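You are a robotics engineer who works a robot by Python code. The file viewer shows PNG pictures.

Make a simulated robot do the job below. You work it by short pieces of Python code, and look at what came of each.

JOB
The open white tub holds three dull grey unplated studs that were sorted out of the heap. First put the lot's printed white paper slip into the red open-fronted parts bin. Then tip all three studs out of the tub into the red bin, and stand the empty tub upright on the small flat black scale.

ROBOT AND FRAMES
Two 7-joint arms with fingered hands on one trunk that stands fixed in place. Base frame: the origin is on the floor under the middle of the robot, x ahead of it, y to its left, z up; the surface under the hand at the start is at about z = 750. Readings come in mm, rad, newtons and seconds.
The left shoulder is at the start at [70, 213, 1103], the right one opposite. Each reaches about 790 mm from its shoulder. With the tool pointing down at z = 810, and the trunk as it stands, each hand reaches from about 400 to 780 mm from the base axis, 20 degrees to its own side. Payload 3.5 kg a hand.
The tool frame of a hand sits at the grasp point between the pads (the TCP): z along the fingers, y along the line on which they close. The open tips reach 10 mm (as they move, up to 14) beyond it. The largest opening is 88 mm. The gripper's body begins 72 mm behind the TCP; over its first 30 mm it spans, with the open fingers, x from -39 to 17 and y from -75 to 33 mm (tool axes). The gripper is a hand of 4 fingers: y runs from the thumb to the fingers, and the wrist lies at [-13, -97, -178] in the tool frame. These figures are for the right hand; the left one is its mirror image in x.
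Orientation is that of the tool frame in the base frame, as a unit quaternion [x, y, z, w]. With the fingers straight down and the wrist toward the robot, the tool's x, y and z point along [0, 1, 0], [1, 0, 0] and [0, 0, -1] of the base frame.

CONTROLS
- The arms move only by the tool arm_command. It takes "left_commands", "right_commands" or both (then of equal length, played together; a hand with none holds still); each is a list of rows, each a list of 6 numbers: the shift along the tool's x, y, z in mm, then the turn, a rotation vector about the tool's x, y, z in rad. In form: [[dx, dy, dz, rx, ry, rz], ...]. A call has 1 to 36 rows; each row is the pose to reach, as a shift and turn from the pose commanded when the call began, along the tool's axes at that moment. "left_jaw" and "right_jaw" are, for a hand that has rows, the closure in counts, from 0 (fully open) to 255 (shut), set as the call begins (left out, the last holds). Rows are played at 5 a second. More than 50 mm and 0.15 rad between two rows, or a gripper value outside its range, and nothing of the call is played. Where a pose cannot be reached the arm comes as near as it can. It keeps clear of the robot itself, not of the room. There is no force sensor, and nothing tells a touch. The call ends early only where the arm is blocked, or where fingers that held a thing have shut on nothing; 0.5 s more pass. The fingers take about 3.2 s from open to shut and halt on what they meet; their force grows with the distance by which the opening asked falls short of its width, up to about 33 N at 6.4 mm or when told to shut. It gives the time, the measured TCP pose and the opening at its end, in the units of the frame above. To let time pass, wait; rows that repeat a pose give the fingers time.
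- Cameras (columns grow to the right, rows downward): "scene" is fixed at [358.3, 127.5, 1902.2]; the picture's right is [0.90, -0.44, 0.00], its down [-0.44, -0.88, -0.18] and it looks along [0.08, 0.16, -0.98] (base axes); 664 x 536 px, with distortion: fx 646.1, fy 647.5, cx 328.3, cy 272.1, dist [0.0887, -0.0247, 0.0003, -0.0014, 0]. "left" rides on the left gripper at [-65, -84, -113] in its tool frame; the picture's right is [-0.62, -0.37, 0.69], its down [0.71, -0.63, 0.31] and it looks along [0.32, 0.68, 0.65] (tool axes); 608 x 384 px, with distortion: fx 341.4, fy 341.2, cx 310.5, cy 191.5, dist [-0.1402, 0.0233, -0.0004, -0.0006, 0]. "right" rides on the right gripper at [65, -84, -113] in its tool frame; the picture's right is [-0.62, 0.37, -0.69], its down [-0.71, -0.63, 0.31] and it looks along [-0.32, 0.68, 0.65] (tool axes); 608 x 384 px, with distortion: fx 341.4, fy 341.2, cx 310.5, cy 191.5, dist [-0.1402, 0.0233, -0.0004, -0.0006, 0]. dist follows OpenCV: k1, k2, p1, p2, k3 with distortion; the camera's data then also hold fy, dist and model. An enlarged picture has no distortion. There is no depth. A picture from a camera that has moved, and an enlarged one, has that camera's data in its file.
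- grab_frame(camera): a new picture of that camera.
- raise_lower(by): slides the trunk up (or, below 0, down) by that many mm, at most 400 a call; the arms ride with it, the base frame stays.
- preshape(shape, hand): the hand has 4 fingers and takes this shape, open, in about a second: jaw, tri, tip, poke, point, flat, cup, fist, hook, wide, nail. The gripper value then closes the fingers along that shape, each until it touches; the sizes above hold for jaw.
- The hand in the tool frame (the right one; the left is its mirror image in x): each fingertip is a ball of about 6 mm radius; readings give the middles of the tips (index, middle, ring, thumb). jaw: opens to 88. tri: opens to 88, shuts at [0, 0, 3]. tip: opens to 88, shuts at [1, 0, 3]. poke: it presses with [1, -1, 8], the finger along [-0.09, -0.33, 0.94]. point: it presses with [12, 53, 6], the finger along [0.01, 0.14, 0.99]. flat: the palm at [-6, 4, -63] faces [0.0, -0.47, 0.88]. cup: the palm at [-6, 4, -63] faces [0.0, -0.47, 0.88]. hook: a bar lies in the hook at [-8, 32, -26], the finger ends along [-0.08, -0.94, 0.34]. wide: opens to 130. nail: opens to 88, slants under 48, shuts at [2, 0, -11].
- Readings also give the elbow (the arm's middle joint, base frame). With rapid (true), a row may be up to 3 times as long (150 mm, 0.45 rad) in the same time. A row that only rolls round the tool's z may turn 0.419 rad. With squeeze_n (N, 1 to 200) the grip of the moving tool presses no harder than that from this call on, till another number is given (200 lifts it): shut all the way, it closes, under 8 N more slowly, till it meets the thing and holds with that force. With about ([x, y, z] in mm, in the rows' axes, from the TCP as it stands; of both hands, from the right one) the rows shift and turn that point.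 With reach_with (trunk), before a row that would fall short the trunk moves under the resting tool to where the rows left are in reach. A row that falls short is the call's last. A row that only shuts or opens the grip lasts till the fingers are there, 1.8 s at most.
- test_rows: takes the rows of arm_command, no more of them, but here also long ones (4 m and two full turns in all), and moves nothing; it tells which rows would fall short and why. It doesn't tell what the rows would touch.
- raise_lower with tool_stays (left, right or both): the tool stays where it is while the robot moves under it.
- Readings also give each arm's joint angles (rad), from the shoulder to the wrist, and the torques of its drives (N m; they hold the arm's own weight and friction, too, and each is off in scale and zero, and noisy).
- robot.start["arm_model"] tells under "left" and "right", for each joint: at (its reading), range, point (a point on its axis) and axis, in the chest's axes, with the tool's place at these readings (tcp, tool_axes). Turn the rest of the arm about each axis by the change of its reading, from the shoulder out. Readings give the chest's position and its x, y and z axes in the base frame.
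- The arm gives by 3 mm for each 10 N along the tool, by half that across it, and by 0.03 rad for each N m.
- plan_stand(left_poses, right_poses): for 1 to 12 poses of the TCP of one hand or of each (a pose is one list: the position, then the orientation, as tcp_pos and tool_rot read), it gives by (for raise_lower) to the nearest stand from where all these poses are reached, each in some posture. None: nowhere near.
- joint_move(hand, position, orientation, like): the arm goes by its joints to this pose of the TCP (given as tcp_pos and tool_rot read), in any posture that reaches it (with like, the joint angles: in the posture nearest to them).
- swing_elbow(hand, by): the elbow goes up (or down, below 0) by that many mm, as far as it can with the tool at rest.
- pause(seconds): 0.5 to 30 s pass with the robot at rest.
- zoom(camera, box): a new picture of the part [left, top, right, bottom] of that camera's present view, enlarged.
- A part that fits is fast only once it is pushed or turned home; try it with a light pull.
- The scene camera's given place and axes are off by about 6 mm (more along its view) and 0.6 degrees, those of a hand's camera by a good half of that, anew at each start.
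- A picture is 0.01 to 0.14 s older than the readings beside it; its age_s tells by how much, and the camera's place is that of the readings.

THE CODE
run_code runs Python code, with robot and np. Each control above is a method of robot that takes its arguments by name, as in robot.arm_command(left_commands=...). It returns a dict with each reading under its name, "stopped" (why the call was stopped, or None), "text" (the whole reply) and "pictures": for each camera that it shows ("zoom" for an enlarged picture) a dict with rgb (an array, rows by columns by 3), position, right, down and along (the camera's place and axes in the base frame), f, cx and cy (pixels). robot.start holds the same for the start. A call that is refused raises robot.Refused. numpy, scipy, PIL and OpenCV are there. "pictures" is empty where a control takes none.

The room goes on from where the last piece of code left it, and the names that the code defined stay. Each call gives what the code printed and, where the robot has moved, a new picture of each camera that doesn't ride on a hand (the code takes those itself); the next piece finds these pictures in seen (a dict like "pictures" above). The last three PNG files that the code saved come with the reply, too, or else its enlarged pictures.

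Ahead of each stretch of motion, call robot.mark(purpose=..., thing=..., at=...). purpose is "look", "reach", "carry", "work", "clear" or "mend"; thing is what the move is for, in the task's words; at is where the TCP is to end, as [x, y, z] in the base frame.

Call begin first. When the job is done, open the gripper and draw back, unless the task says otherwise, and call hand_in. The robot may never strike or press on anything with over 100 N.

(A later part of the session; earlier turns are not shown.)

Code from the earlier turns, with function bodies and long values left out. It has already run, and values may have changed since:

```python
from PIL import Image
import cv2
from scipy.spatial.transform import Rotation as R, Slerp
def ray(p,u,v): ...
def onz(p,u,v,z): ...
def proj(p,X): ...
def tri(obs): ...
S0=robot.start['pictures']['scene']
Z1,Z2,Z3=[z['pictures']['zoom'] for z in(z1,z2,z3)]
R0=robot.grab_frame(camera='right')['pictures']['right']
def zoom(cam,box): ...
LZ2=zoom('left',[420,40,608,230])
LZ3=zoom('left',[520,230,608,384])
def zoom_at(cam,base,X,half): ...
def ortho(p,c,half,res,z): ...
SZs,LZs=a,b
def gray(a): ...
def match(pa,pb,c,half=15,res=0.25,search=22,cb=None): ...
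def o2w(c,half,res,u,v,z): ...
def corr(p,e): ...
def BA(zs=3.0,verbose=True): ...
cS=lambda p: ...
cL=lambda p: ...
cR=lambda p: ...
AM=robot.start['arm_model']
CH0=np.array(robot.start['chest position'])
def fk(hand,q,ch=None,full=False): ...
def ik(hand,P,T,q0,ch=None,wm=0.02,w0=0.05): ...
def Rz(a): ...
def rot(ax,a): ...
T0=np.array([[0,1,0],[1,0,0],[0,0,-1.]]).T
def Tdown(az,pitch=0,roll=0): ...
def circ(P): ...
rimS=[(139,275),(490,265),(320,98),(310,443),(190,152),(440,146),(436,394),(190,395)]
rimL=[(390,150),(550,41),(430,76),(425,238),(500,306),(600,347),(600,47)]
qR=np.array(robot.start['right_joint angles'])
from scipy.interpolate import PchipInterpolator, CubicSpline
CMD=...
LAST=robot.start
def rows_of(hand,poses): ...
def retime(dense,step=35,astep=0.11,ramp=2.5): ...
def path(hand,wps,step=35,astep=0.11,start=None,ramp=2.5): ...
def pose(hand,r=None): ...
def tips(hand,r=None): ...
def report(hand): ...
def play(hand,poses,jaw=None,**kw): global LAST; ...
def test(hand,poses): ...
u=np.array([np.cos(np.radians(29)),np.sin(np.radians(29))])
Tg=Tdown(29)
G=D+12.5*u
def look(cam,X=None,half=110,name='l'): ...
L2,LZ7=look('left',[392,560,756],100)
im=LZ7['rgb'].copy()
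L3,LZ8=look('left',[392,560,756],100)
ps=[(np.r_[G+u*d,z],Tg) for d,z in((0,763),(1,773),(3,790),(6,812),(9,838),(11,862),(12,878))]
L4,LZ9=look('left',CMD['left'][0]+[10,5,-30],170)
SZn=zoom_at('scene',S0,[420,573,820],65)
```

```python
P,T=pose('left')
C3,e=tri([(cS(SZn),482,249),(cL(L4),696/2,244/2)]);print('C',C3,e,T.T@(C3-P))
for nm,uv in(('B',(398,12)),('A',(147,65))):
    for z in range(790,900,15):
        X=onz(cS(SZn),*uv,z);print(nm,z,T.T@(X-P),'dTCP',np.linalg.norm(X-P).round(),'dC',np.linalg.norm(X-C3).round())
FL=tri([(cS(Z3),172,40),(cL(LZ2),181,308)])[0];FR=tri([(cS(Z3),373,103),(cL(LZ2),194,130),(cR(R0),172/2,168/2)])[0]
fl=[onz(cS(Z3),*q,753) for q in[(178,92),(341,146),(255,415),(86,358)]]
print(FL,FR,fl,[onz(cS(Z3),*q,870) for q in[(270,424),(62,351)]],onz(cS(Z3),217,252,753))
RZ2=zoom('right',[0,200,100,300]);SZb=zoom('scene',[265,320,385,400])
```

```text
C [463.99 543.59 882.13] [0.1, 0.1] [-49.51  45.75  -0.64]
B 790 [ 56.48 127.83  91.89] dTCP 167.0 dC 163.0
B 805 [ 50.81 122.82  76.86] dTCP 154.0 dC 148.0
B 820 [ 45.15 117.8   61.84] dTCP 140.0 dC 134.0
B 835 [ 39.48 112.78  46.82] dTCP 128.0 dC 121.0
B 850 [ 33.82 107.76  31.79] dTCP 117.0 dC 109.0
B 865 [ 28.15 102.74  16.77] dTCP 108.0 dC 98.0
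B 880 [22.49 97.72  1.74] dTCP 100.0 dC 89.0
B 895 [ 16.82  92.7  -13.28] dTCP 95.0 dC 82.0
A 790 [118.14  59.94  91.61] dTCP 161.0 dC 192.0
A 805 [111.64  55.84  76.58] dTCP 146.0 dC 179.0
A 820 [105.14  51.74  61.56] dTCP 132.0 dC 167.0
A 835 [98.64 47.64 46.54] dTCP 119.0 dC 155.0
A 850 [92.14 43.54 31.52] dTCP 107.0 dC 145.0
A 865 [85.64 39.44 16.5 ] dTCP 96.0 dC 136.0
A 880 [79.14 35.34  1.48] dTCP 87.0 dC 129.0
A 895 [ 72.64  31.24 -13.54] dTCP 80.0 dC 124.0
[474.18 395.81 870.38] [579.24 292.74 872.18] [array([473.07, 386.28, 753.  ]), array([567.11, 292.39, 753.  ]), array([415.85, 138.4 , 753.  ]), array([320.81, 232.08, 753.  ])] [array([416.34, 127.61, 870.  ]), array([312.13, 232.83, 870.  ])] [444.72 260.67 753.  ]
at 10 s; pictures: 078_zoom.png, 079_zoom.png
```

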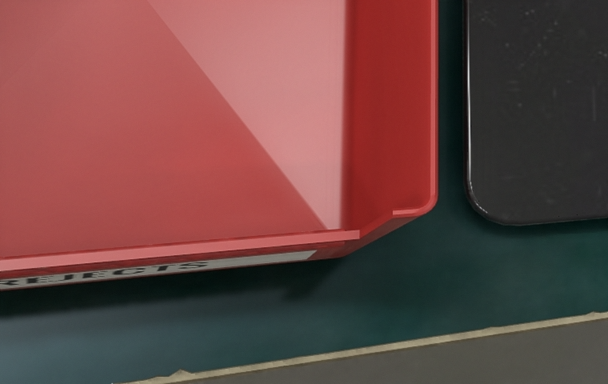

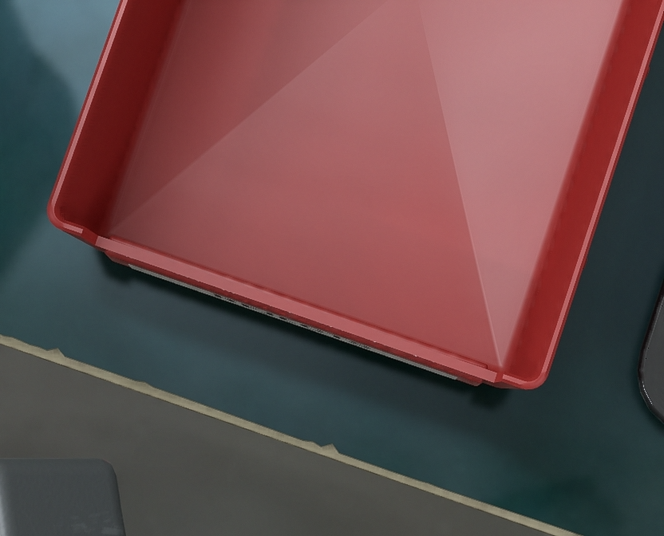

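```python
BC=np.array([444.7,261.8]);ba=np.array([.7071,.7071]);bb=np.array([-.7071,.7071])
def B(a,b,z): return np.r_[BC+a*ba+b*bb,z]
Tp=Tdown(5,-10)
ps=path('left',[([403,490,940],Tdown(24,-2)),([418,290,958],Tdown(8,-8)),(B(-18,14,915),Tp),(B(-18,14,792),Tp)],step=30)
for P,T in ps: print(P,((P[:2]-BC)@ba).round(),((P[:2]-BC)@bb).round())
t=test('left',ps)
if 'every row is in reach' in t['text']:
    robot.mark(purpose='carry',thing='printed white paper slip',at=B(-18,14,792).tolist())
    play('left',ps)
    L5,_=look('left')
    SZn=zoom_at('scene',S0,[440,260,820],110);Image.fromarray(SZn['rgb']).save('s.png')
    RZn=zoom('right',[0,40,200,290]);Image.fromarray(RZn['rgb']).save('r.png')
```

```text
[399.43 559.63 884.04] 179.0 243.0
[399.99 546.99 898.59] 170.0 233.0
[400.96 527.14 918.8 ] 157.0 219.0
[402.2  504.06 935.07] 141.0 201.0
[403.78 476.85 942.45] 123.0 181.0
[405.52 448.87 946.68] 105.0 160.0
[407.39 420.77 950.05] 86.0 139.0
[409.36 392.62 952.77] 68.0 117.0
[411.46 364.42 954.97] 49.0 96.0
[413.71 336.2  956.65] 31.0 75.0
[416.2  307.98 957.75] 12.0 53.0
[419.1  280.73 954.09] -5.0 31.0
[421.4  263.67 931.86] -15.0 18.0
[422.07 258.97 904.3 ] -18.0 14.0
[422.07 258.97 875.94] -18.0 14.0
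[422.07 258.97 847.58] -18.0 14.0
[422.07 258.97 819.22] -18.0 14.0
[422.07 258.97 799.94] -18.0 14.0
[422.07 258.97 792.  ] -18.0 14.0
every row is in reach
left fingertips at the last pose, as now bent (base frame): [[426.0, 252.0, 790.0], [427.0, 268.0, 791.0], [421.0, 281.0, 794.0], [420.0, 260.0, 793.0]]
t 15.2 stopped None tcp [422.9 257.5 794.1] err [ 0.83 -1.47  2.1 ] rot err [-0.0, -0.003, -0.005] open 0.2
 tips [[-6.2, 3.4, 2.9], [9.1, 7.9, 2.1], [23.5, 0.1, -0.6], [1.9, -0.6, -0.2]] z [790.67 790.64 794.63 794.4 ]
 q [2.276, -0.016, -0.248, 2.225, -0.223, 0.408, -0.051] tau [11.69, -1.0, -1.34, -0.82, 0.32, 0.19, -0.03] elbow [312.2, 212.5, 1274.4] chest [3.2, 1.0, 1104.6]
at 16 s; pictures: scene, l.png, s.png, r.png
```

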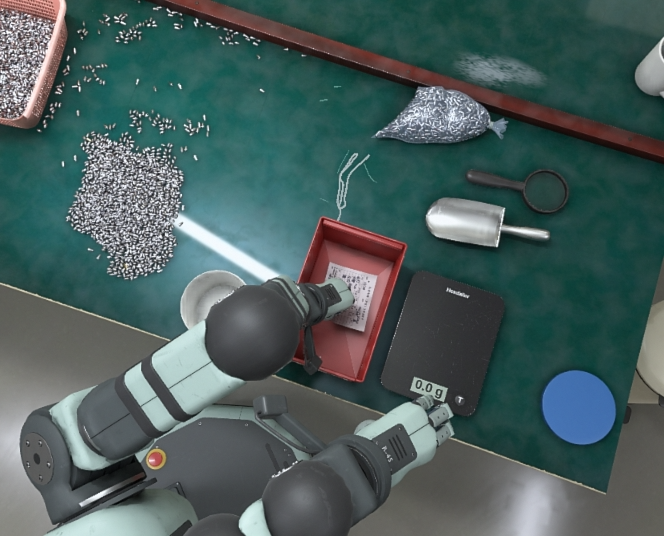

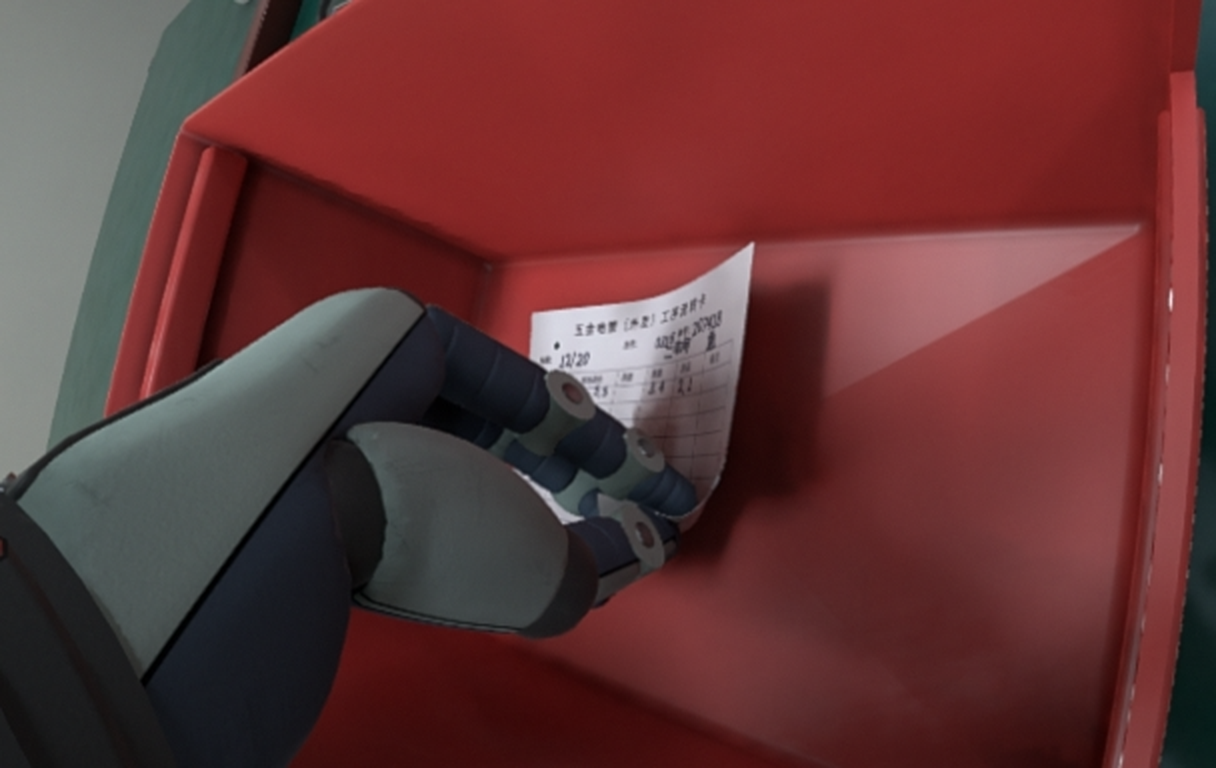

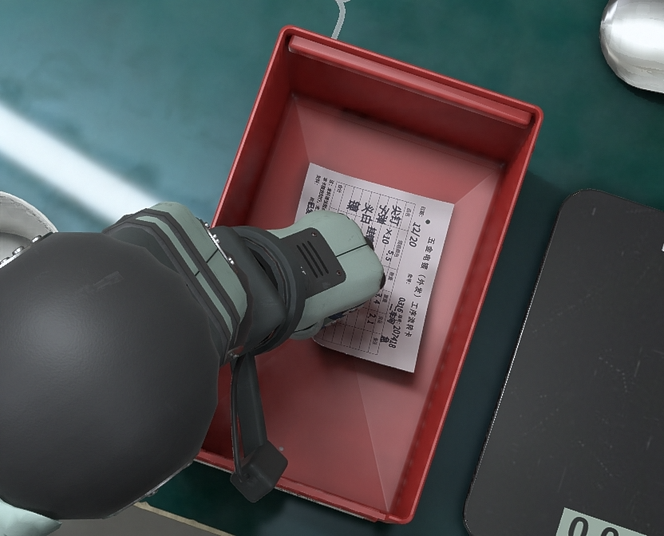

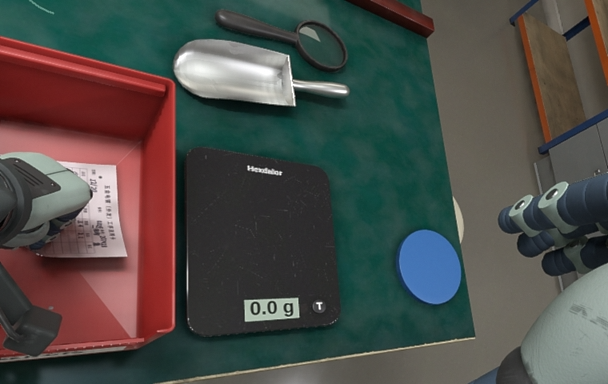

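```python
import time,itertools
for z in(832,835,838): print(z,circ([onz(cS(Z1),*q,z) for q in rimS]+[onz(cL(LZ3),*q,z) for q in rimL]))
print('scale',[onz(cS(Z3),*q,767.5) for q in[(395,162),(606,228),(528,508),(307,437)]])
print('lip',tri([(cS(SZb),488,365),(cR(RZ2),313,233),(cL(L5),1158/2,112/2)]),tri([(cS(SZb),501,371),(cL(L5),1170/2,72/2)]))
TC=np.array([256.5,345.0,750]);TH=85;TR=59.4;TB=51.0;SL=np.degrees(np.arctan((TR-TB)/TH))
def grasp_in_tub(gaz,s,rho,depth=20):
    T=Tdown(gaz,s*SL,rho);y=Rz(gaz)@[1,0,0]
    r=TR-0.8-depth*np.tan(np.radians(SL))
    return -s*r*y+np.array([0,0,TH-depth]),T
# hand spheres in right tool frame
HS=np.array([[0,0,0,12],[-10,15,-25,20],[-25,15,-30,14],[0,-20,-30,14],[-10,10,-70,30],[5,-30,-60,22],[-10,-30,-95,38],[-13,-55,-122,42],[-13,-76,-150,42],[-13,-97,-178,52],[65,-84,-113,12],[70,-94,-123,24],[45,-85,-130,15]],float)
def binpts():
    P=[]
    for a in np.arange(-116,117,8):
        for b in(-74,74): P.append(B(a,b,871))
    for b in np.arange(-74,75,8): P+= [B(116,b,871),B(102,b,868),B(-113,b,812)]
    for z in np.arange(760,870,12):
        for a in np.arange(-116,117,16):
            for b in(-72,72): P.append(B(a,b,z))
    return np.array(P)
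BP=binpts()
def clear_hand(P,T,hand='right'):
    H=HS.copy()
    if hand=='left':H[:,0]*=-1
    c=P+H[:,:3]@T.T
    d=np.linalg.norm(c[:,None]-BP[None],axis=2).min(1)-H[:,3]
    return min(d.min(),(c[:,2]-H[:,3]-750).min())
def clear_tub(O,Q):
    l=(BP-O)@Q;r=np.hypot(l[:,0],l[:,1]);h=l[:,2]
    dr=r-(TB+(TR-TB)*np.clip(h,0,TH)/TH);dh=np.maximum(-h,h-TH)
    return np.where((dr>0)&(dh>0),np.hypot(dr,dh),np.maximum(dr,dh)).min()
def tub_pose(lip,phi,th,yaw):
    d=Rz(phi)@[1,0,0];Qt=rot(np.cross([0,0,1],d),th)
    return lip-Qt@(d*TR+[0,0,TH]),Qt@Rz(yaw)
def ikf(hand,P,T,q0,it=40):
    m=AM[hand];rg=np.array(m['range']);mid=rg.mean(1);hw=(rg[:,1]-rg[:,0])/2;q=q0.copy()
    ax=np.array(m['axis']);ax/=np.linalg.norm(ax,axis=1)[:,None];pt=np.array(m['point']);at=np.array(m['at']);ta=np.array(m['tool_axes']).T;tc=np.array(m['tcp'])
    for k in range(it):
        Rm=np.eye(3);t=CH0.copy();A=[];Pp=[]
        for i in range(7):
            A.append(Rm@ax[i]);Pp.append(Rm@pt[i]+t);Ri=cv2.Rodrigues(ax[i]*(q[i]-at[i]))[0];t=t+Rm@(pt[i]-Ri@pt[i]);Rm=Rm@Ri
        p=Rm@tc+t;A=np.array(A);Pp=np.array(Pp)
        e=np.r_[(P-p)/300,cv2.Rodrigues(T@(Rm@ta).T)[0].ravel()]
        J=np.r_[np.cross(A,p-Pp).T/300,A.T];Ji=J.T@np.linalg.inv(J@J.T+1e-3*np.eye(6))
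        dq=Ji@e+(np.eye(7)-Ji@J)@(-0.4*((q-mid)/hw)**5/hw)*(k<it-4)
        q=np.clip(q+dq*min(1,.4/max(1e-9,abs(dq).max())),rg[:,0],rg[:,1])
    return q,np.linalg.norm(e),np.minimum(q-rg[:,0],rg[:,1]-q).min(),Pp
t0=time.time();GR=[]
for s in(1,-1):
  for rho in(-45,-30,0,30,45):
    for gaz in range(-30,211,30):
        g,T=grasp_in_tub(gaz,s,rho);P=TC+g
        c=clear_hand(P,T)
        if c<12: continue
        q,e,mg,Pp=ikf('right',P,T,qR)
        if e<.01 and mg>.12: GR.append((s,rho,gaz,q,mg,c));print(s,rho,gaz,q,round(mg,2),round(c),Pp[3].round())
print(time.time()-t0)
```

```text
832 (array([256.69, 344.98]), np.float64(59.40466290428408), np.float64(0.8791978282021047))
835 (array([256.69, 344.71]), np.float64(59.14555549145611), np.float64(0.703533836051916))
838 (array([256.7 , 344.43]), np.float64(58.88969392202947), np.float64(0.654387406390466))
scale [array([595.61, 261.19, 767.5 ]), array([714.75, 146.26, 767.5 ]), array([563.52,  -8.91, 767.5 ]), array([442.25, 107.2 , 767.5 ])]
lip (array([404.45, 143.19, 815.66]), [4.3, 5.4, 1.3]) (array([409.93, 136.77, 814.6 ]), [0.7, 0.7])
1 -45 120 [ 1.37 -0.25  1.22  1.73  0.21  0.63 -2.43] 0.15 23 [ 342. -115. 1037.]
1 30 60 [ 1.27 -0.23  1.41  1.65  0.56  0.42 -0.92] 0.17 17 [ 337. -119. 1015.]
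1 45 30 [ 0.96 -0.21  1.34  1.77  0.15  0.95 -0.93] 0.19 51 [ 298. -124.  934.]
0.759127140045166
at 16 s; pictures: none, as the robot has not moved
```

```python
SC=np.array([590,139,767.6])
qLn=np.array(LAST['left_joint angles'])
def ang(A,Bm): return np.degrees(R.from_matrix(A.T@Bm).magnitude())
RES=[]
for hand,q0,Tn in(('right',qR,T0),('left',qLn,Tp)):
  for s in(1,-1):
    for rho in(-50,-35,-20,0,20,35,50):
      for gaz in range(-180,180,20):
        g,T=grasp_in_tub(gaz,s,rho);P=TC+g
        c=clear_hand(P,T,hand)
        if c<10 or ang(T,Tn)>150: continue
        q,e,mg,Pp=ikf(hand,P,T,q0,30)
        if e>.01 or mg<.06: continue
        best=None
        for phi in range(0,360,45):
          for yaw in range(-120,121,30):
            gd=Rz(yaw)@g;rel=abs((np.degrees(np.arctan2(gd[1],gd[0]))-phi+180)%360-180)
            if rel<80: continue
            d=Rz(phi)@[1,0,0]
            lip=B(0,0,860 if phi in(45,225) else 875)-d*25
            O,Q=tub_pose(lip,phi,122,yaw);P2=O+Q@g;T2=Q@T
            c2=min(clear_hand(P2,T2,hand),clear_tub(O,Q))
            if c2<10: continue
            q2,e2,mg2,_=ikf(hand,P2,T2,q,25)
            if e2>.01 or mg2<.06: continue
            cost=np.linalg.norm(q-q0)*.5+2*np.linalg.norm(q2-q)+ang(T,T2)/57*2
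            if best is None or cost<best[0]: best=(cost,hand,s,rho,gaz,phi,yaw,round(rel),round(ang(T,T2)),round(mg,2),round(mg2,2),round(c),round(c2),q,q2)
        if best: RES.append(best)
RES.sort(key=lambda a:a[0])
for h in('right','left'):
  for r in [r for r in RES if r[1]==h][:22]: print(round(r[0],1),*r[1:])
```

```text
9.1 right 1 50 40 180 60 100 130 0.24 0.14 36 36 [ 1.16 -0.17  1.23  1.75  0.09  0.61 -0.79] [ 1.75 -0.26  1.4   1.74  1.01  1.03 -1.89]
9.2 right 1 35 40 180 60 100 130 0.13 0.13 46 36 [ 1.14 -0.27  1.39  1.74  0.52  0.83 -0.71] [ 1.76 -0.28  1.2   1.8   0.65  1.28 -2.17]
9.5 right 1 20 60 315 -60 135 130 0.08 0.56 33 15 [ 1.34 -0.32  1.42  1.66  0.7   0.56 -0.86] [ 0.9   0.16  1.87  1.45  0.23 -0.39  0.48]
10.0 right 1 35 60 270 -120 150 152 0.18 0.28 10 36 [ 1.34 -0.22  1.31  1.65  0.4   0.31 -0.85] [ 0.58 -0.12  1.65  1.74 -0.76  0.61  0.11]
10.3 right 1 -35 120 270 -120 90 152 0.12 0.37 15 36 [ 1.46 -0.28  1.26  1.66  0.37  0.43 -2.19] [ 0.71 -0.03  1.6   1.77 -0.61  0.71 -1.12]
10.6 right 1 -50 120 270 -120 90 152 0.13 0.37 27 36 [ 1.41 -0.27  1.11  1.75  0.05  0.7  -2.49] [ 0.85 -0.03  1.66  1.84 -0.31  1.03 -1.  ]
9.0 left 1 -50 -100 135 -30 85 124 0.43 0.42 52 33 [ 1.87  0.66 -0.3   1.33 -0.77 -1.58 -1.48] [ 1.66  1.1   0.77  1.18 -1.05 -1.41 -2.52]
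9.0 left -1 -35 -120 135 0 105 122 0.42 0.17 14 23 [ 2.14  0.04 -0.43  2.09 -0.44 -0.86 -2.05] [ 1.97  1.27  0.28  1.82 -1.02 -1.05 -2.84]
9.1 left 1 -50 -80 135 -60 95 130 0.49 0.27 53 33 [ 1.96  0.91 -0.3   1.38 -0.78 -1.52 -1.3 ] [ 2.13  1.01  0.08  1.4  -1.08 -1.1  -2.73]
9.5 left -1 -50 -40 180 0 140 122 0.67 0.44 26 22 [ 2.2   0.87 -0.47  1.78 -0.8  -0.85 -0.85] [ 1.77  1.42  0.49  2.02 -1.02 -0.66 -2.56]
9.6 left -1 -50 -20 180 -30 130 124 0.58 0.27 45 24 [ 2.31  0.96 -0.64  1.85 -0.89 -0.64 -0.73] [ 2.28  1.35 -0.04  2.13 -0.96 -0.5  -2.73]
9.7 left 1 -35 -80 135 -60 95 130 0.64 0.2 53 33 [ 2.14  0.8  -0.58  1.57 -0.83 -1.24 -1.55] [ 1.68  1.16  0.66  1.29 -1.13 -1.24 -2.8 ]
10.0 left 1 -50 -60 135 -90 105 140 0.64 0.08 53 33 [ 2.16  1.08 -0.47  1.49 -0.82 -1.36 -1.17] [ 2.37  0.84 -0.31  1.6  -1.11 -0.84 -2.92]
10.1 left -1 -50 0 180 -60 120 130 0.47 0.14 50 26 [ 2.4   1.   -0.84  1.96 -1.   -0.39 -0.65] [ 2.39  1.2  -0.24  2.23 -1.01 -0.31 -2.86]
10.5 left -1 50 120 90 -120 90 152 0.59 0.83 27 36 [ 2.05  0.18 -0.33  1.89  0.5  -0.94  1.05] [ 2.07  1.2   0.37  1.68 -0.55 -0.57 -0.26]
10.6 left 1 -50 -40 315 30 145 124 0.5 0.09 53 33 [ 2.39  1.16 -0.81  1.64 -0.97 -1.12 -1.04] [ 2.02 -0.32 -0.44  1.09 -0.51 -1.85  0.64]
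10.6 left 1 -50 0 90 60 150 130 0.2 0.18 53 26 [ 2.55  1.21 -1.34  2.05 -1.27 -0.55 -1.08] [ 2.5   1.29 -0.57  2.34 -1.16 -0.11  1.15]
10.7 left 1 -35 -100 135 -30 85 124 0.64 0.41 53 29 [ 2.01  0.6  -0.52  1.5  -0.83 -1.33 -1.71] [ 1.1   1.11  1.49  1.1  -1.04 -1.55 -2.59]
10.7 left -1 -50 20 180 -60 140 130 0.36 0.25 50 22 [ 2.46  1.05 -1.01  2.11 -1.11 -0.12 -0.62] [ 2.72  1.82 -0.11  2.06 -0.43 -0.76 -2.73]
10.8 left -1 -35 20 225 -60 95 130 0.25 0.09 53 16 [ 2.43  0.83 -1.    2.26 -1.04  0.09 -0.73] [ 2.05  0.14  0.16  2.33 -0.34  1.91 -1.97]
10.9 left 1 -20 120 90 0 150 122 0.07 0.55 11 36 [ 2.09 -0.06  0.48  2.45  1.08 -0.17  2.66] [ 1.9   1.2   0.86  1.4   0.26 -1.46  1.56]
10.9 left 1 -50 -20 135 -120 95 152 0.32 0.27 53 33 [ 2.5   1.17 -1.12  1.83 -1.14 -0.83 -1.01] [ 2.14  1.01  0.08  1.4  -1.08 -1.1  -2.74]
10.9 left -1 -35 -40 225 0 95 122 0.53 0.09 21 16 [ 2.29  0.67 -0.65  1.98 -0.83 -0.58 -1.07] [ 2.05  0.13  0.14  2.33 -0.36  1.91 -1.97]
11.1 left 1 -35 -40 90 90 140 140 0.47 0.34 53 15 [ 2.43  0.98 -1.02  1.85 -1.   -0.84 -1.33] [ 2.38  1.43 -0.38  2.18 -1.09 -0.34  0.96]
11.1 left -1 -35 -20 225 -30 85 124 0.47 0.12 43 20 [ 2.35  0.74 -0.77  2.04 -0.9  -0.39 -0.92] [ 2.    0.24  0.23  2.28 -0.54  1.88 -2.38]
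11.2 left -1 50 140 135 -90 85 140 0.63 0.33 53 33 [ 2.09  0.33 -0.41  1.88  0.33 -1.07  1.3 ] [ 2.5   1.11 -0.31  2.19 -0.83  0.38 -0.25]
11.2 left 1 -35 0 90 60 150 130 0.24 0.34 53 25 [ 2.54  1.08 -1.41  2.27 -1.22 -0.34 -1.36] [ 2.52  1.24 -0.56  2.16 -1.12 -0.34  1.19]
11.2 left -1 -50 40 180 -90 130 140 0.24 0.18 50 24 [ 2.53  1.12 -1.15  2.27 -1.22  0.15 -0.67] [ 2.49  1.62 -0.01  2.15 -0.56 -0.56 -2.82]
at 16 s; pictures: none, as the robot has not moved
```

```python
park=np.array([330,490,1030.])
robot.mark(purpose='clear',thing='printed white paper slip',at=park.tolist())
ps=[CMD['left']]*3+path('left',[(B(-20,14,900),Tp),(park,Tdown(5,0))],step=38)
t=test('left',ps)
if 'every row is in reach' in t['text']:
    play('left',ps,jaw=150)
    SZn=zoom_at('scene',S0,[440,260,820],110);Image.fromarray(SZn['rgb']).save('s.png')
    L6,_=look('left')
```

```text
every row is in reach
left fingertips at the last pose, as now bent (base frame): [[333.0, 483.0, 1029.0], [336.0, 499.0, 1029.0], [328.0, 512.0, 1032.0], [329.0, 491.0, 1032.0]]
t 20.3 stopped None tcp [ 328.8  489.  1032.1] err [-1.2 -1.   2.1] rot err [-0.004, -0.004, 0.004] open 35.0
 tips [[-5.7, 24.1, 3.9], [8.7, 24.5, 3.3], [23.2, 25.4, 0.0], [-0.5, -23.6, 2.0]] z [1028.32 1028.86 1032.1  1030.01]
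 q [2.704, 0.129, -1.445, 2.065, -1.131, -0.302, -0.607] tau [5.88, -6.14, -2.41, -4.41, -0.64, 0.35, 0.09] elbow [195.9, 281.3, 1362.8] chest [2.6, 3.3, 1103.3]
at 20 s; pictures: scene, s.png, l.png
```

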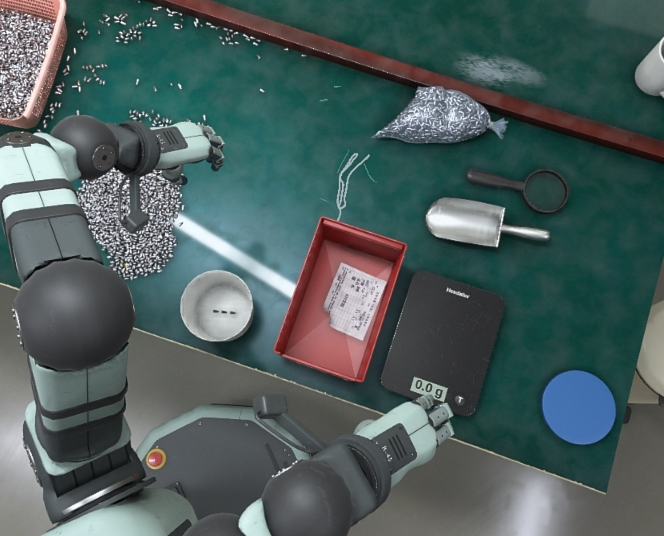

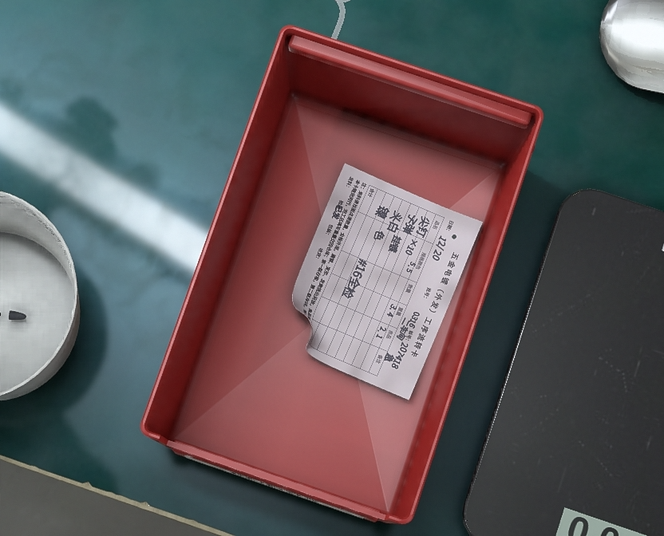

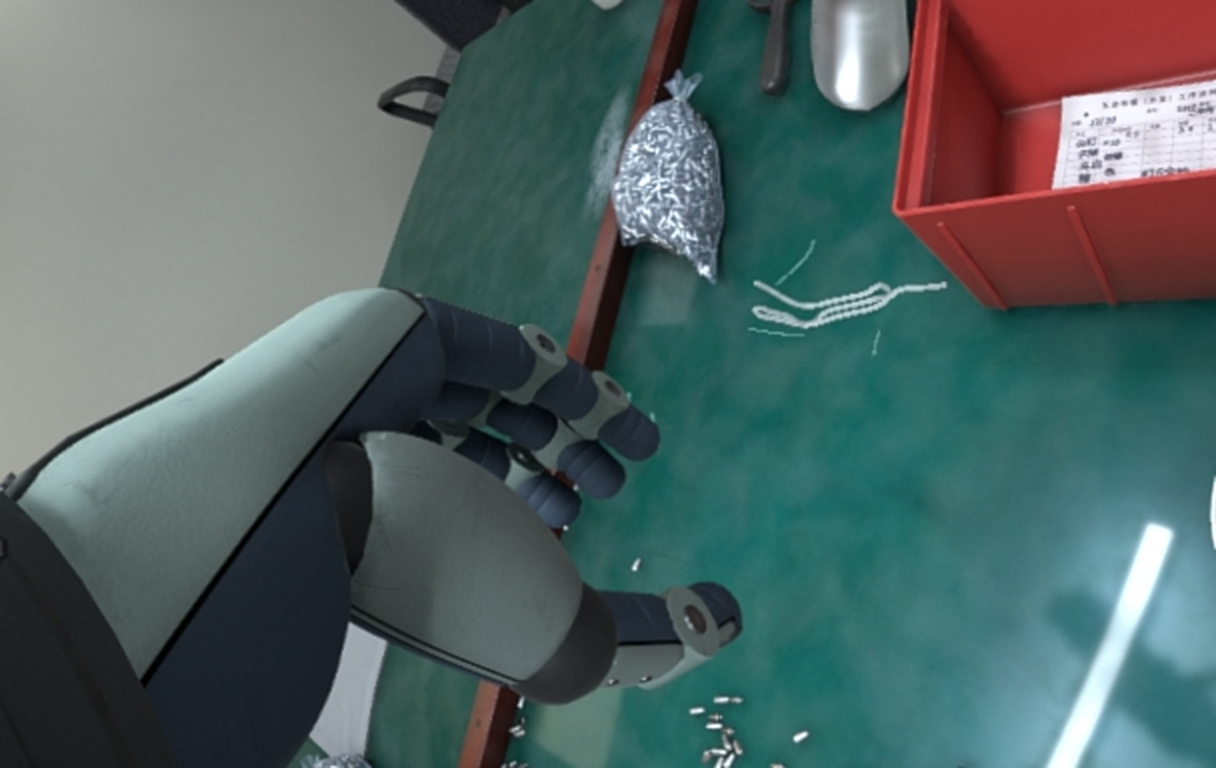

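```python
SL=7.0
def grasp_in_tub(gaz,s,rho,depth=22):
    T=Tdown(gaz,s*SL,rho);y=Rz(gaz)@[1,0,0]
    r=TR-0.8-depth*(TR-TB)/TH
    return -s*r*y+np.array([0,0,TH-depth]),T
TC=np.array([256.7,344.8,750])
print([( (onz(cS(SZn),*q,754)[:2]-BC)@np.c_[ba,bb]) for q in[(346,163),(481,220),(409,400),(307,355),(292,295)]])
def pour_dense(g,Tg_,phi,yaw,lip,thmax=122,n=60):
    d=Rz(phi)@[1,0,0];lip0=TC+d*TR+[0,0,TH]
    s=[0,1,2,3.2,4.4,5.4]
    L=[lip0,lip0+[0,0,75],lip0+(lip-lip0)*[.22,.22,0]+[0,0,138],lip0+(lip-lip0)*[.75,.75,0]+[0,0,112],lip+(lip0-lip)*[.03,.03,0]+[0,0,36],lip]
    th=[0,0,14,52,92,thmax];yw=[0,0,yaw*.2,yaw*.65,yaw*.97,yaw]
    t=np.linspace(0,s[-1],n);out=[]
    for l,a,y in zip(PchipInterpolator(s,L)(t),PchipInterpolator(s,th)(t),PchipInterpolator(s,yw)(t)):
        O,Q=tub_pose(l,phi,a,y);out.append((O+Q@g,Q@Tg_,O,Q,a,l))
    return out
for gaz,rho,phi,yaw in((60,20,315,-60),(55,28,315,-50),(50,30,300,-60)):
    g,Tt=grasp_in_tub(gaz,1,rho);P=TC+g
    dn=pour_dense(g,Tt,phi,yaw,B(0,25,860))
    print('==',gaz,rho,phi,yaw,P,'clear hand',min(clear_hand(d[0],d[1]) for d in dn),'tub',min(clear_tub(d[2],d[3]) for d in dn))
    w=[(P+[0,0,70],Tt),(P,Tt)]+[d[:2] for d in dn[9::10]]+[dn[35][:2],(SC+[0,0,130]+Rz(-30)@g,Rz(-30)@Tt),(SC+Rz(-30)@g,Rz(-30)@Tt)]
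    test('right',w)
    q=qR
    for Pp_,Tp_ in w:
        q,e,mg,Pp=ikf('right',Pp_,Tp_,q);print('  ',Pp_.round(),q,round(e,3),round(mg,2),Pp[3].round(),Pp[5].round())
```

```text
[array([78.59, 23.72]), array([ 71.73, -63.3 ]), array([-43.53, -56.36]), array([-37.86,   8.55]), array([-7.13, 28.42])]
== 60 20 315 -60 [228.49 295.93 813.  ] clear hand 2.8632948153813658 tub 21.424964960773856
every row is in reach
right fingertips at the last pose, as now bent (base frame): [[581.0, 139.0, 838.0], [589.0, 128.0, 832.0], [596.0, 116.0, 830.0], [498.0, 85.0, 825.0]]
   [228. 296. 883.] [ 1.6  -0.34  1.49  1.75  0.76  0.46 -0.6 ] 0.0 0.06 [ 339.  -89. 1108.] [ 233.  159. 1033.]
   [228. 296. 813.] [ 1.17 -0.28  1.52  1.66  0.75  0.65 -1.03] 0.0 0.12 [ 324. -104.  993.] [233. 159. 963.]
   [228. 296. 876.] [ 1.49 -0.33  1.54  1.73  0.83  0.51 -0.69] 0.0 0.07 [ 339.  -92. 1078.] [ 233.  159. 1025.]
   [238. 299. 952.] [ 1.8  -0.28  1.55  1.82  0.72  0.4  -0.29] 0.0 0.12 [ 339. -105. 1164.] [ 240.  147. 1087.]
   [276. 302. 983.] [ 1.72 -0.15  1.54  1.85  0.58  0.47  0.04] 0.0 0.25 [ 355. -142. 1144.] [ 271.  125. 1082.]
   [ 331.  290. 1004.] [1.61 0.01 1.51 1.81 0.38 0.32 0.42] 0.0 0.41 [ 365. -188. 1113.] [ 331.   98. 1067.]
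   [385. 261. 992.] [ 1.43  0.15  1.45  1.68  0.1  -0.01  0.64] 0.0 0.55 [ 363. -230. 1056.] [ 397.   59. 1007.]
   [423. 227. 956.] [ 1.14  0.18  1.41  1.44 -0.25 -0.37  0.77] 0.0 0.58 [ 337. -237.  974.] [430.  32. 903.]
   [311. 297. 998.] [ 1.76 -0.06  1.43  1.84  0.37  0.38  0.35] 0.0 0.34 [ 358. -167. 1152.] [ 307.  109. 1075.]
   [541. 111. 961.] [ 1.97  0.2   1.19  1.55  0.55  0.03 -0.52] 0.0 0.6 [ 346. -247. 1206.] [ 477.  -10. 1110.]
   [541. 111. 831.] [ 1.66  0.19  1.14  1.48  0.39  0.2  -0.73] 0.0 0.59 [ 365. -242. 1115.] [477. -10. 980.]
== 55 28 315 -50 [224.34 298.58 813.  ] clear hand -8.225930183620484 tub 21.424964960773856
every row is in reach
right fingertips at the last pose, as now bent (base frame): [[581.0, 139.0, 839.0], [588.0, 129.0, 831.0], [594.0, 117.0, 827.0], [494.0, 94.0, 825.0]]
   [224. 299. 883.] [ 1.53 -0.29  1.48  1.78  0.68  0.5  -0.56] 0.0 0.11 [ 344. -102. 1088.] [ 236.  150. 1021.]
   [224. 299. 813.] [ 1.12 -0.23  1.5   1.69  0.64  0.63 -1.  ] 0.0 0.17 [ 323. -119.  979.] [236. 150. 951.]
   [224. 299. 876.] [ 1.39 -0.27  1.55  1.76  0.76  0.56 -0.68] 0.0 0.13 [ 342. -106. 1051.] [ 236.  150. 1014.]
   [236. 301. 953.] [ 1.68 -0.23  1.56  1.85  0.67  0.46 -0.3 ] 0.0 0.17 [ 349. -118. 1133.] [ 245.  138. 1074.]
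   [275. 302. 983.] [ 1.58 -0.09  1.53  1.88  0.44  0.52 -0.07] 0.0 0.31 [ 361. -159. 1105.] [ 276.  115. 1062.]
   [ 331.  289. 1002.] [1.46 0.05 1.5  1.85 0.2  0.4  0.26] 0.0 0.46 [ 364. -201. 1068.] [ 325.   89. 1036.]
   [383. 259. 989.] [ 1.29  0.17  1.44  1.73 -0.08  0.1   0.52] 0.0 0.57 [ 353. -235. 1016.] [375.  57. 976.]
   [419. 226. 953.] [ 1.03  0.17  1.41  1.49 -0.4  -0.25  0.72] 0.0 0.57 [ 321. -235.  946.] [397.  38. 881.]
   [311. 296. 997.] [ 1.63 -0.01  1.39  1.87  0.18  0.45  0.22] 0.0 0.39 [ 364. -181. 1115.] [ 306.   99. 1048.]
   [539. 115. 961.] [ 1.92  0.25  1.21  1.59  0.49  0.07 -0.43] 0.0 0.65 [ 348. -261. 1193.] [ 475.  -19. 1099.]
   [539. 115. 831.] [ 1.62  0.22  1.13  1.5   0.3   0.21 -0.65] 0.0 0.62 [ 364. -253. 1105.] [475. -19. 969.]
== 50 30 300 -60 [220.43 301.58 813.  ] clear hand 16.737634266893664 tub 21.442398740067567
every row is in reach
right fingertips at the last pose, as now bent (base frame): [[581.0, 140.0, 839.0], [587.0, 130.0, 831.0], [592.0, 117.0, 827.0], [491.0, 102.0, 825.0]]
   [220. 302. 883.] [ 1.49 -0.3   1.49  1.8   0.72  0.6  -0.49] 0.0 0.1 [ 342.  -99. 1077.] [ 224.  150. 1018.]
   [220. 302. 813.] [ 1.06 -0.22  1.51  1.71  0.62  0.73 -0.98] 0.0 0.18 [ 315. -120.  963.] [223. 150. 948.]
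   [220. 302. 876.] [ 1.33 -0.28  1.57  1.78  0.79  0.66 -0.62] 0.0 0.12 [ 337. -103. 1036.] [ 224.  150. 1011.]
   [233. 307. 951.] [ 1.63 -0.27  1.58  1.87  0.72  0.62 -0.22] 0.0 0.14 [ 347. -108. 1119.] [ 226.  140. 1066.]
   [277. 316. 980.] [ 1.45 -0.16  1.56  1.9   0.44  0.83 -0.11] 0.0 0.24 [ 355. -139. 1067.] [ 242.  128. 1046.]
   [ 333.  305. 1000.] [ 1.31 -0.04  1.52  1.89  0.09  0.81  0.13] 0.0 0.36 [ 353. -172. 1024.] [ 275.  112. 1024.]
   [378. 270. 989.] [ 1.17  0.1   1.43  1.84 -0.26  0.53  0.37] 0.0 0.5 [ 342. -213.  983.] [314.  78. 971.]
   [406. 230. 953.] [ 0.91  0.13  1.39  1.64 -0.6   0.11  0.5 ] 0.0 0.54 [ 301. -225.  916.] [331.  57. 879.]
   [313. 313. 995.] [ 1.42 -0.09  1.48  1.89  0.18  0.83  0.08] 0.0 0.31 [ 358. -157. 1057.] [ 262.  120. 1033.]
   [537. 120. 961.] [ 1.83  0.27  1.35  1.62  0.61  0.19 -0.41] 0.0 0.67 [ 354. -266. 1171.] [ 464.  -13. 1095.]
   [537. 120. 831.] [ 1.56  0.24  1.21  1.53  0.35  0.32 -0.62] 0.0 0.64 [ 363. -257. 1090.] [464. -13. 965.]
at 20 s; pictures: scene
```

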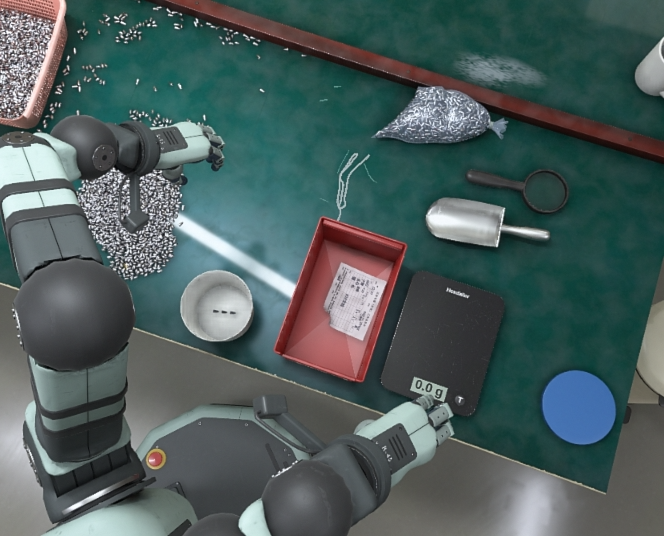

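```python
gaz,rho=55,22
g,Tt=grasp_in_tub(gaz,1,rho);PG=TC+g
qg=ikf('right',PG,Tt,qR)[0]
for phi in(270,285,300,315):
    for yaw in(-50,-65,-80,-95):
        d=Rz(phi)@[1,0,0];lip=B(0,0,850)-d*25
        O,Q=tub_pose(lip,phi,125,yaw);P2=O+Q@g;T2=Q@Tt
        q,e,mg,Pp=ikf('right',P2,T2,qg)
        print(phi,yaw,'rel',phi-(gaz+180+yaw),'hand',round(clear_hand(P2,T2)),'tub',round(clear_tub(O,Q)),q,round(mg,2),Pp[3].round(),Pp[5].round(),round(ang(Tt,T2)))
ps=path('right',[(PG-Tt[:,2]*85+[0,0,5],Tt),(PG-Tt[:,2]*40,Tt),(PG,Tt)],step=38,ramp=3)
print(len(ps),[round(clear_hand(*p)) for p in ps],[round(ang(p[1],Tt)) for p in ps])
t=test('right',ps)
if 'every row is in reach' in t['text'] and min(clear_hand(*p) for p in ps)>20:
    robot.mark(purpose='reach',thing='open white tub',at=PG.tolist())
    play('right',ps,jaw=140)
    R1,RZ3=look('right',PG,130,'r')
    SZn=zoom_at('scene',S0,[250,320,820],70);Image.fromarray(SZn['rgb']).save('s.png')
```

```text
270 -50 rel 85 hand -52 tub 21 [ 0.17 -0.4   2.37  0.68 -0.26 -1.15 -1.09] 0.0 [135. -80. 845.] [292. 106. 682.] 131
270 -65 rel 100 hand -20 tub 21 [ 0.19 -0.4   1.92  0.93 -0.79 -0.64 -0.54] 0.0 [130. -73. 848.] [266. 157. 768.] 134
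270 -80 rel 115 hand -1 tub 21 [ 0.33 -0.26  1.69  1.27 -0.87 -0.15 -0.35] 0.14 [ 163. -110.  840.] [256. 149. 828.] 139
270 -95 rel 130 hand 17 tub 21 [ 0.46 -0.12  1.62  1.54 -0.79  0.2  -0.17] 0.28 [ 201. -150.  844.] [263. 121. 868.] 144
285 -50 rel 100 hand -14 tub 19 [ 0.36 -0.24  1.74  1.11 -0.76 -0.48 -0.29] 0.16 [ 174. -117.  841.] [290. 133. 788.] 131
285 -65 rel 115 hand 16 tub 19 [ 0.49 -0.06  1.64  1.42 -0.69 -0.12 -0.13] 0.34 [ 209. -166.  844.] [291. 104. 828.] 134
285 -80 rel 130 hand 26 tub 19 [ 0.62  0.06  1.63  1.63 -0.52  0.14  0.11] 0.46 [ 244. -203.  862.] [305.  79. 868.] 139
285 -95 rel 145 hand 21 tub 19 [ 0.77  0.15  1.67  1.73 -0.26  0.27  0.47] 0.55 [ 279. -230.  892.] [331.  59. 906.] 144
300 -50 rel 115 hand 7 tub 17 [ 0.61  0.06  1.67  1.44 -0.46 -0.25  0.09] 0.46 [ 242. -202.  861.] [337.  70. 828.] 131
300 -65 rel 130 hand -3 tub 17 [ 0.74  0.16  1.68  1.58 -0.25 -0.09  0.34] 0.56 [ 272. -232.  886.] [357.  49. 868.] 134
300 -80 rel 145 hand 3 tub 17 [ 0.89  0.21  1.71  1.62 -0.01 -0.06  0.65] 0.61 [ 302. -246.  919.] [387.  36. 906.] 139
300 -95 rel 160 hand 15 tub 17 [ 1.04  0.2   1.74  1.54  0.22 -0.18  0.94] 0.6 [ 327. -245.  956.] [425.  32. 937.] 144
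315 -50 rel 130 hand -21 tub 16 [ 0.84  0.16  1.74  1.42 -0.01 -0.42  0.47] 0.56 [ 294. -233.  908.] [415.  34. 868.] 131
315 -65 rel 145 hand 1 tub 16 [ 0.99  0.16  1.76  1.38  0.2  -0.45  0.7 ] 0.57 [ 320. -234.  943.] [447.  29. 906.] 134
315 -80 rel 160 hand 8 tub 16 [ 1.14  0.1   1.74  1.23  0.4  -0.61  0.88] 0.5 [ 342. -215.  983.] [485.  35. 937.] 139
315 -95 rel 175 hand 17 tub 16 [ 1.31 -0.05  1.64  0.93  0.54 -0.89  1.03] 0.36 [ 354. -171. 1029.] [525.  50. 962.] 144
17 [316, 303, 284, 265, 249, 225, 198, 171, 143, 115, 91, 72, 51, 43, 39, 38, 38] [59, 56, 51, 45, 39, 33, 27, 22, 16, 10, 5, 2, 0, 0, 0, 0, 0]
every row is in reach
right fingertips at the last pose, as now bent (base frame): [[248.0, 340.0, 820.0], [259.0, 335.0, 814.0], [271.0, 327.0, 812.0], [196.0, 257.0, 807.0]]
t 24.6 stopped None tcp [226.2 297.8 813.9] err [ 1.86 -0.78  0.9 ] rot err [-0.003, 0.001, 0.0] open 39.8
 tips [[5.1, 25.8, 4.5], [-8.9, 26.5, 1.9], [-22.8, 25.8, 0.4], [0.0, -26.4, 1.8]] z [814.87 812.13 808.23 808.96]
 q [1.623, -0.407, 1.192, 1.728, 0.468, 0.552, -0.51] tau [9.96, 0.73, 6.43, 0.1, -0.81, 0.2, 0.06] elbow [329.6, -73.7, 1105.2] chest [2.9, 2.9, 1102.5]
at 25 s; pictures: scene, r.png, r2.png, s.png
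```

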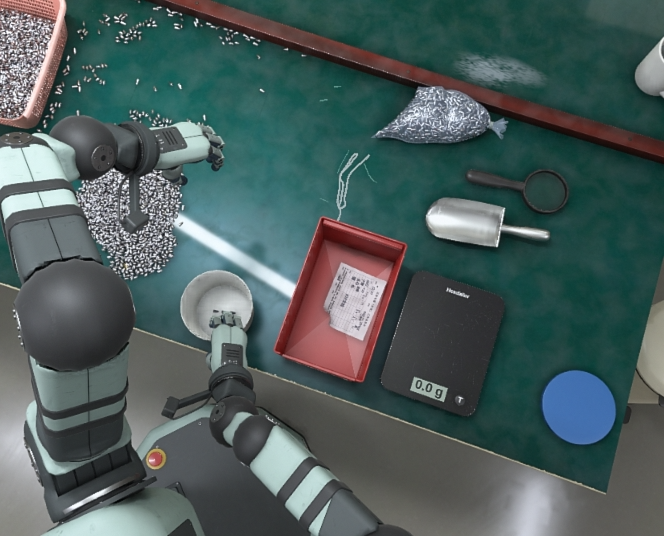

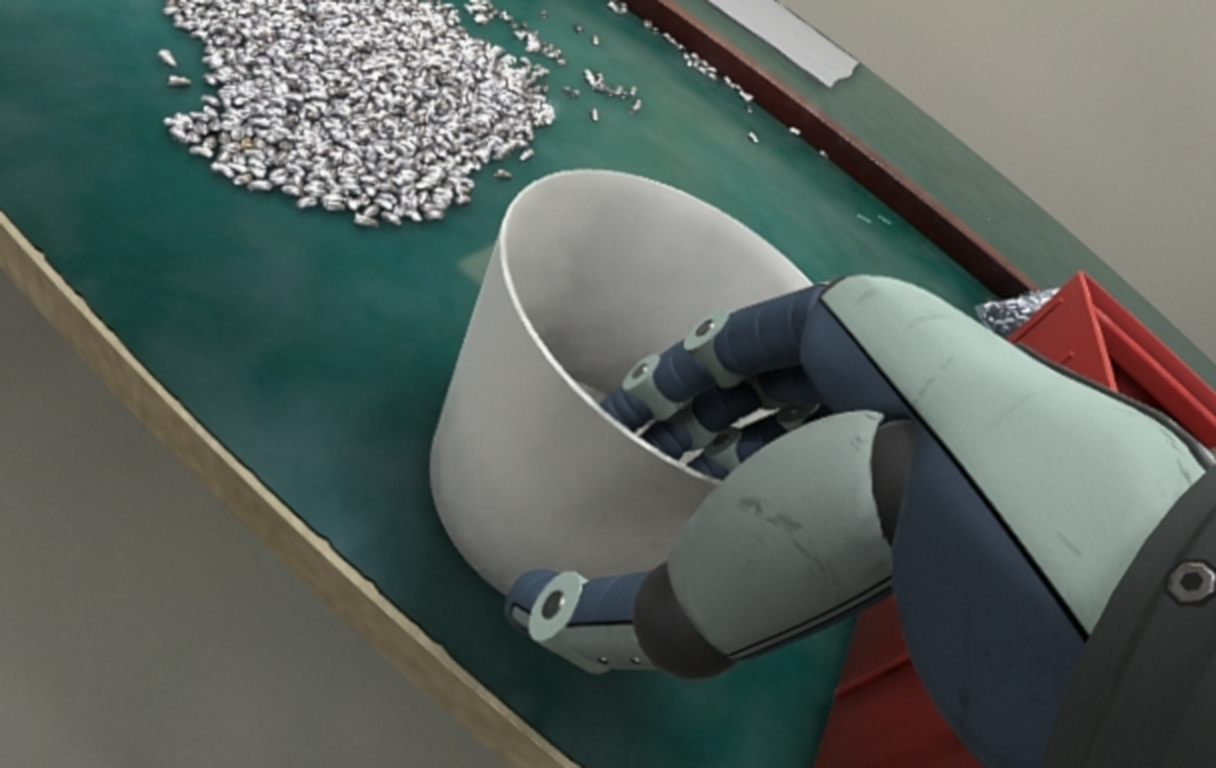

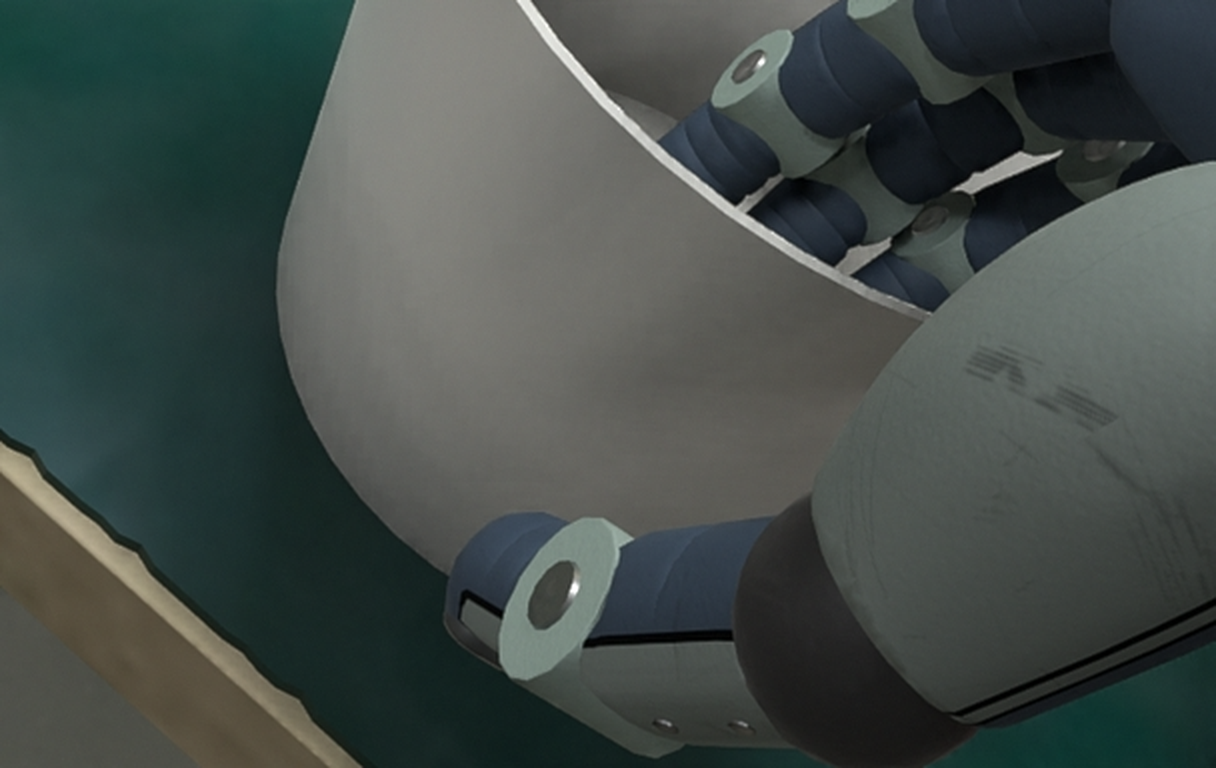

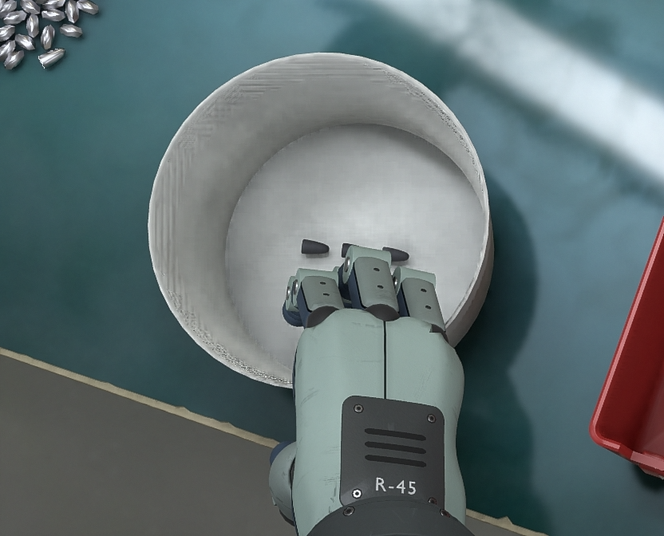

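```python
def overlay(p,O,Q,name,scale=2):
    im=np.array(Image.fromarray(p['rgb']).resize((p['rgb'].shape[1]*scale,p['rgb'].shape[0]*scale),Image.LANCZOS))
    a=np.radians(np.arange(0,360,6))
    for r,h,c in((TR,TH,(255,0,0)),(TB,0,(0,0,255))):
        for uv in proj(p,O+np.c_[r*np.cos(a),r*np.sin(a),np.full(len(a),h)]@Q.T):
            cv2.circle(im,tuple(int(round((x+.5)*scale-.5)) for x in uv),2 if scale>1 else 1,c,-1)
    Image.fromarray(im).save(name)
overlay(cR(R1),TC,np.eye(3),'a.png')
play('right',[CMD['right']],jaw=255,squeeze_n=22)
R2=robot.grab_frame(camera='right')['pictures']['right'];overlay(cR(R2),TC,np.eye(3),'b.png')
SZn=zoom_at('scene',S0,[250,320,820],70);overlay(cS(SZn),TC,np.eye(3),'c.png',1)
```

```text
t 26.9 stopped None tcp [226.2 297.8 813.9] err [ 1.86 -0.78  0.9 ] rot err [-0.003, 0.001, 0.0] open 0.0
 tips [[5.2, 1.8, 3.3], [-10.2, 0.8, 3.3], [-22.7, 3.3, 0.8], [0.8, -8.2, 1.8]] z [813.03 807.16 805.1  811.52]
 q [1.623, -0.407, 1.192, 1.73, 0.468, 0.552, -0.511] tau [9.34, 0.71, 6.05, -0.06, -0.89, 0.18, 0.01] elbow [329.6, -73.7, 1105.2] chest [2.8, 2.9, 1102.5]
at 27 s; pictures: scene, a.png, b.png, c.png
```

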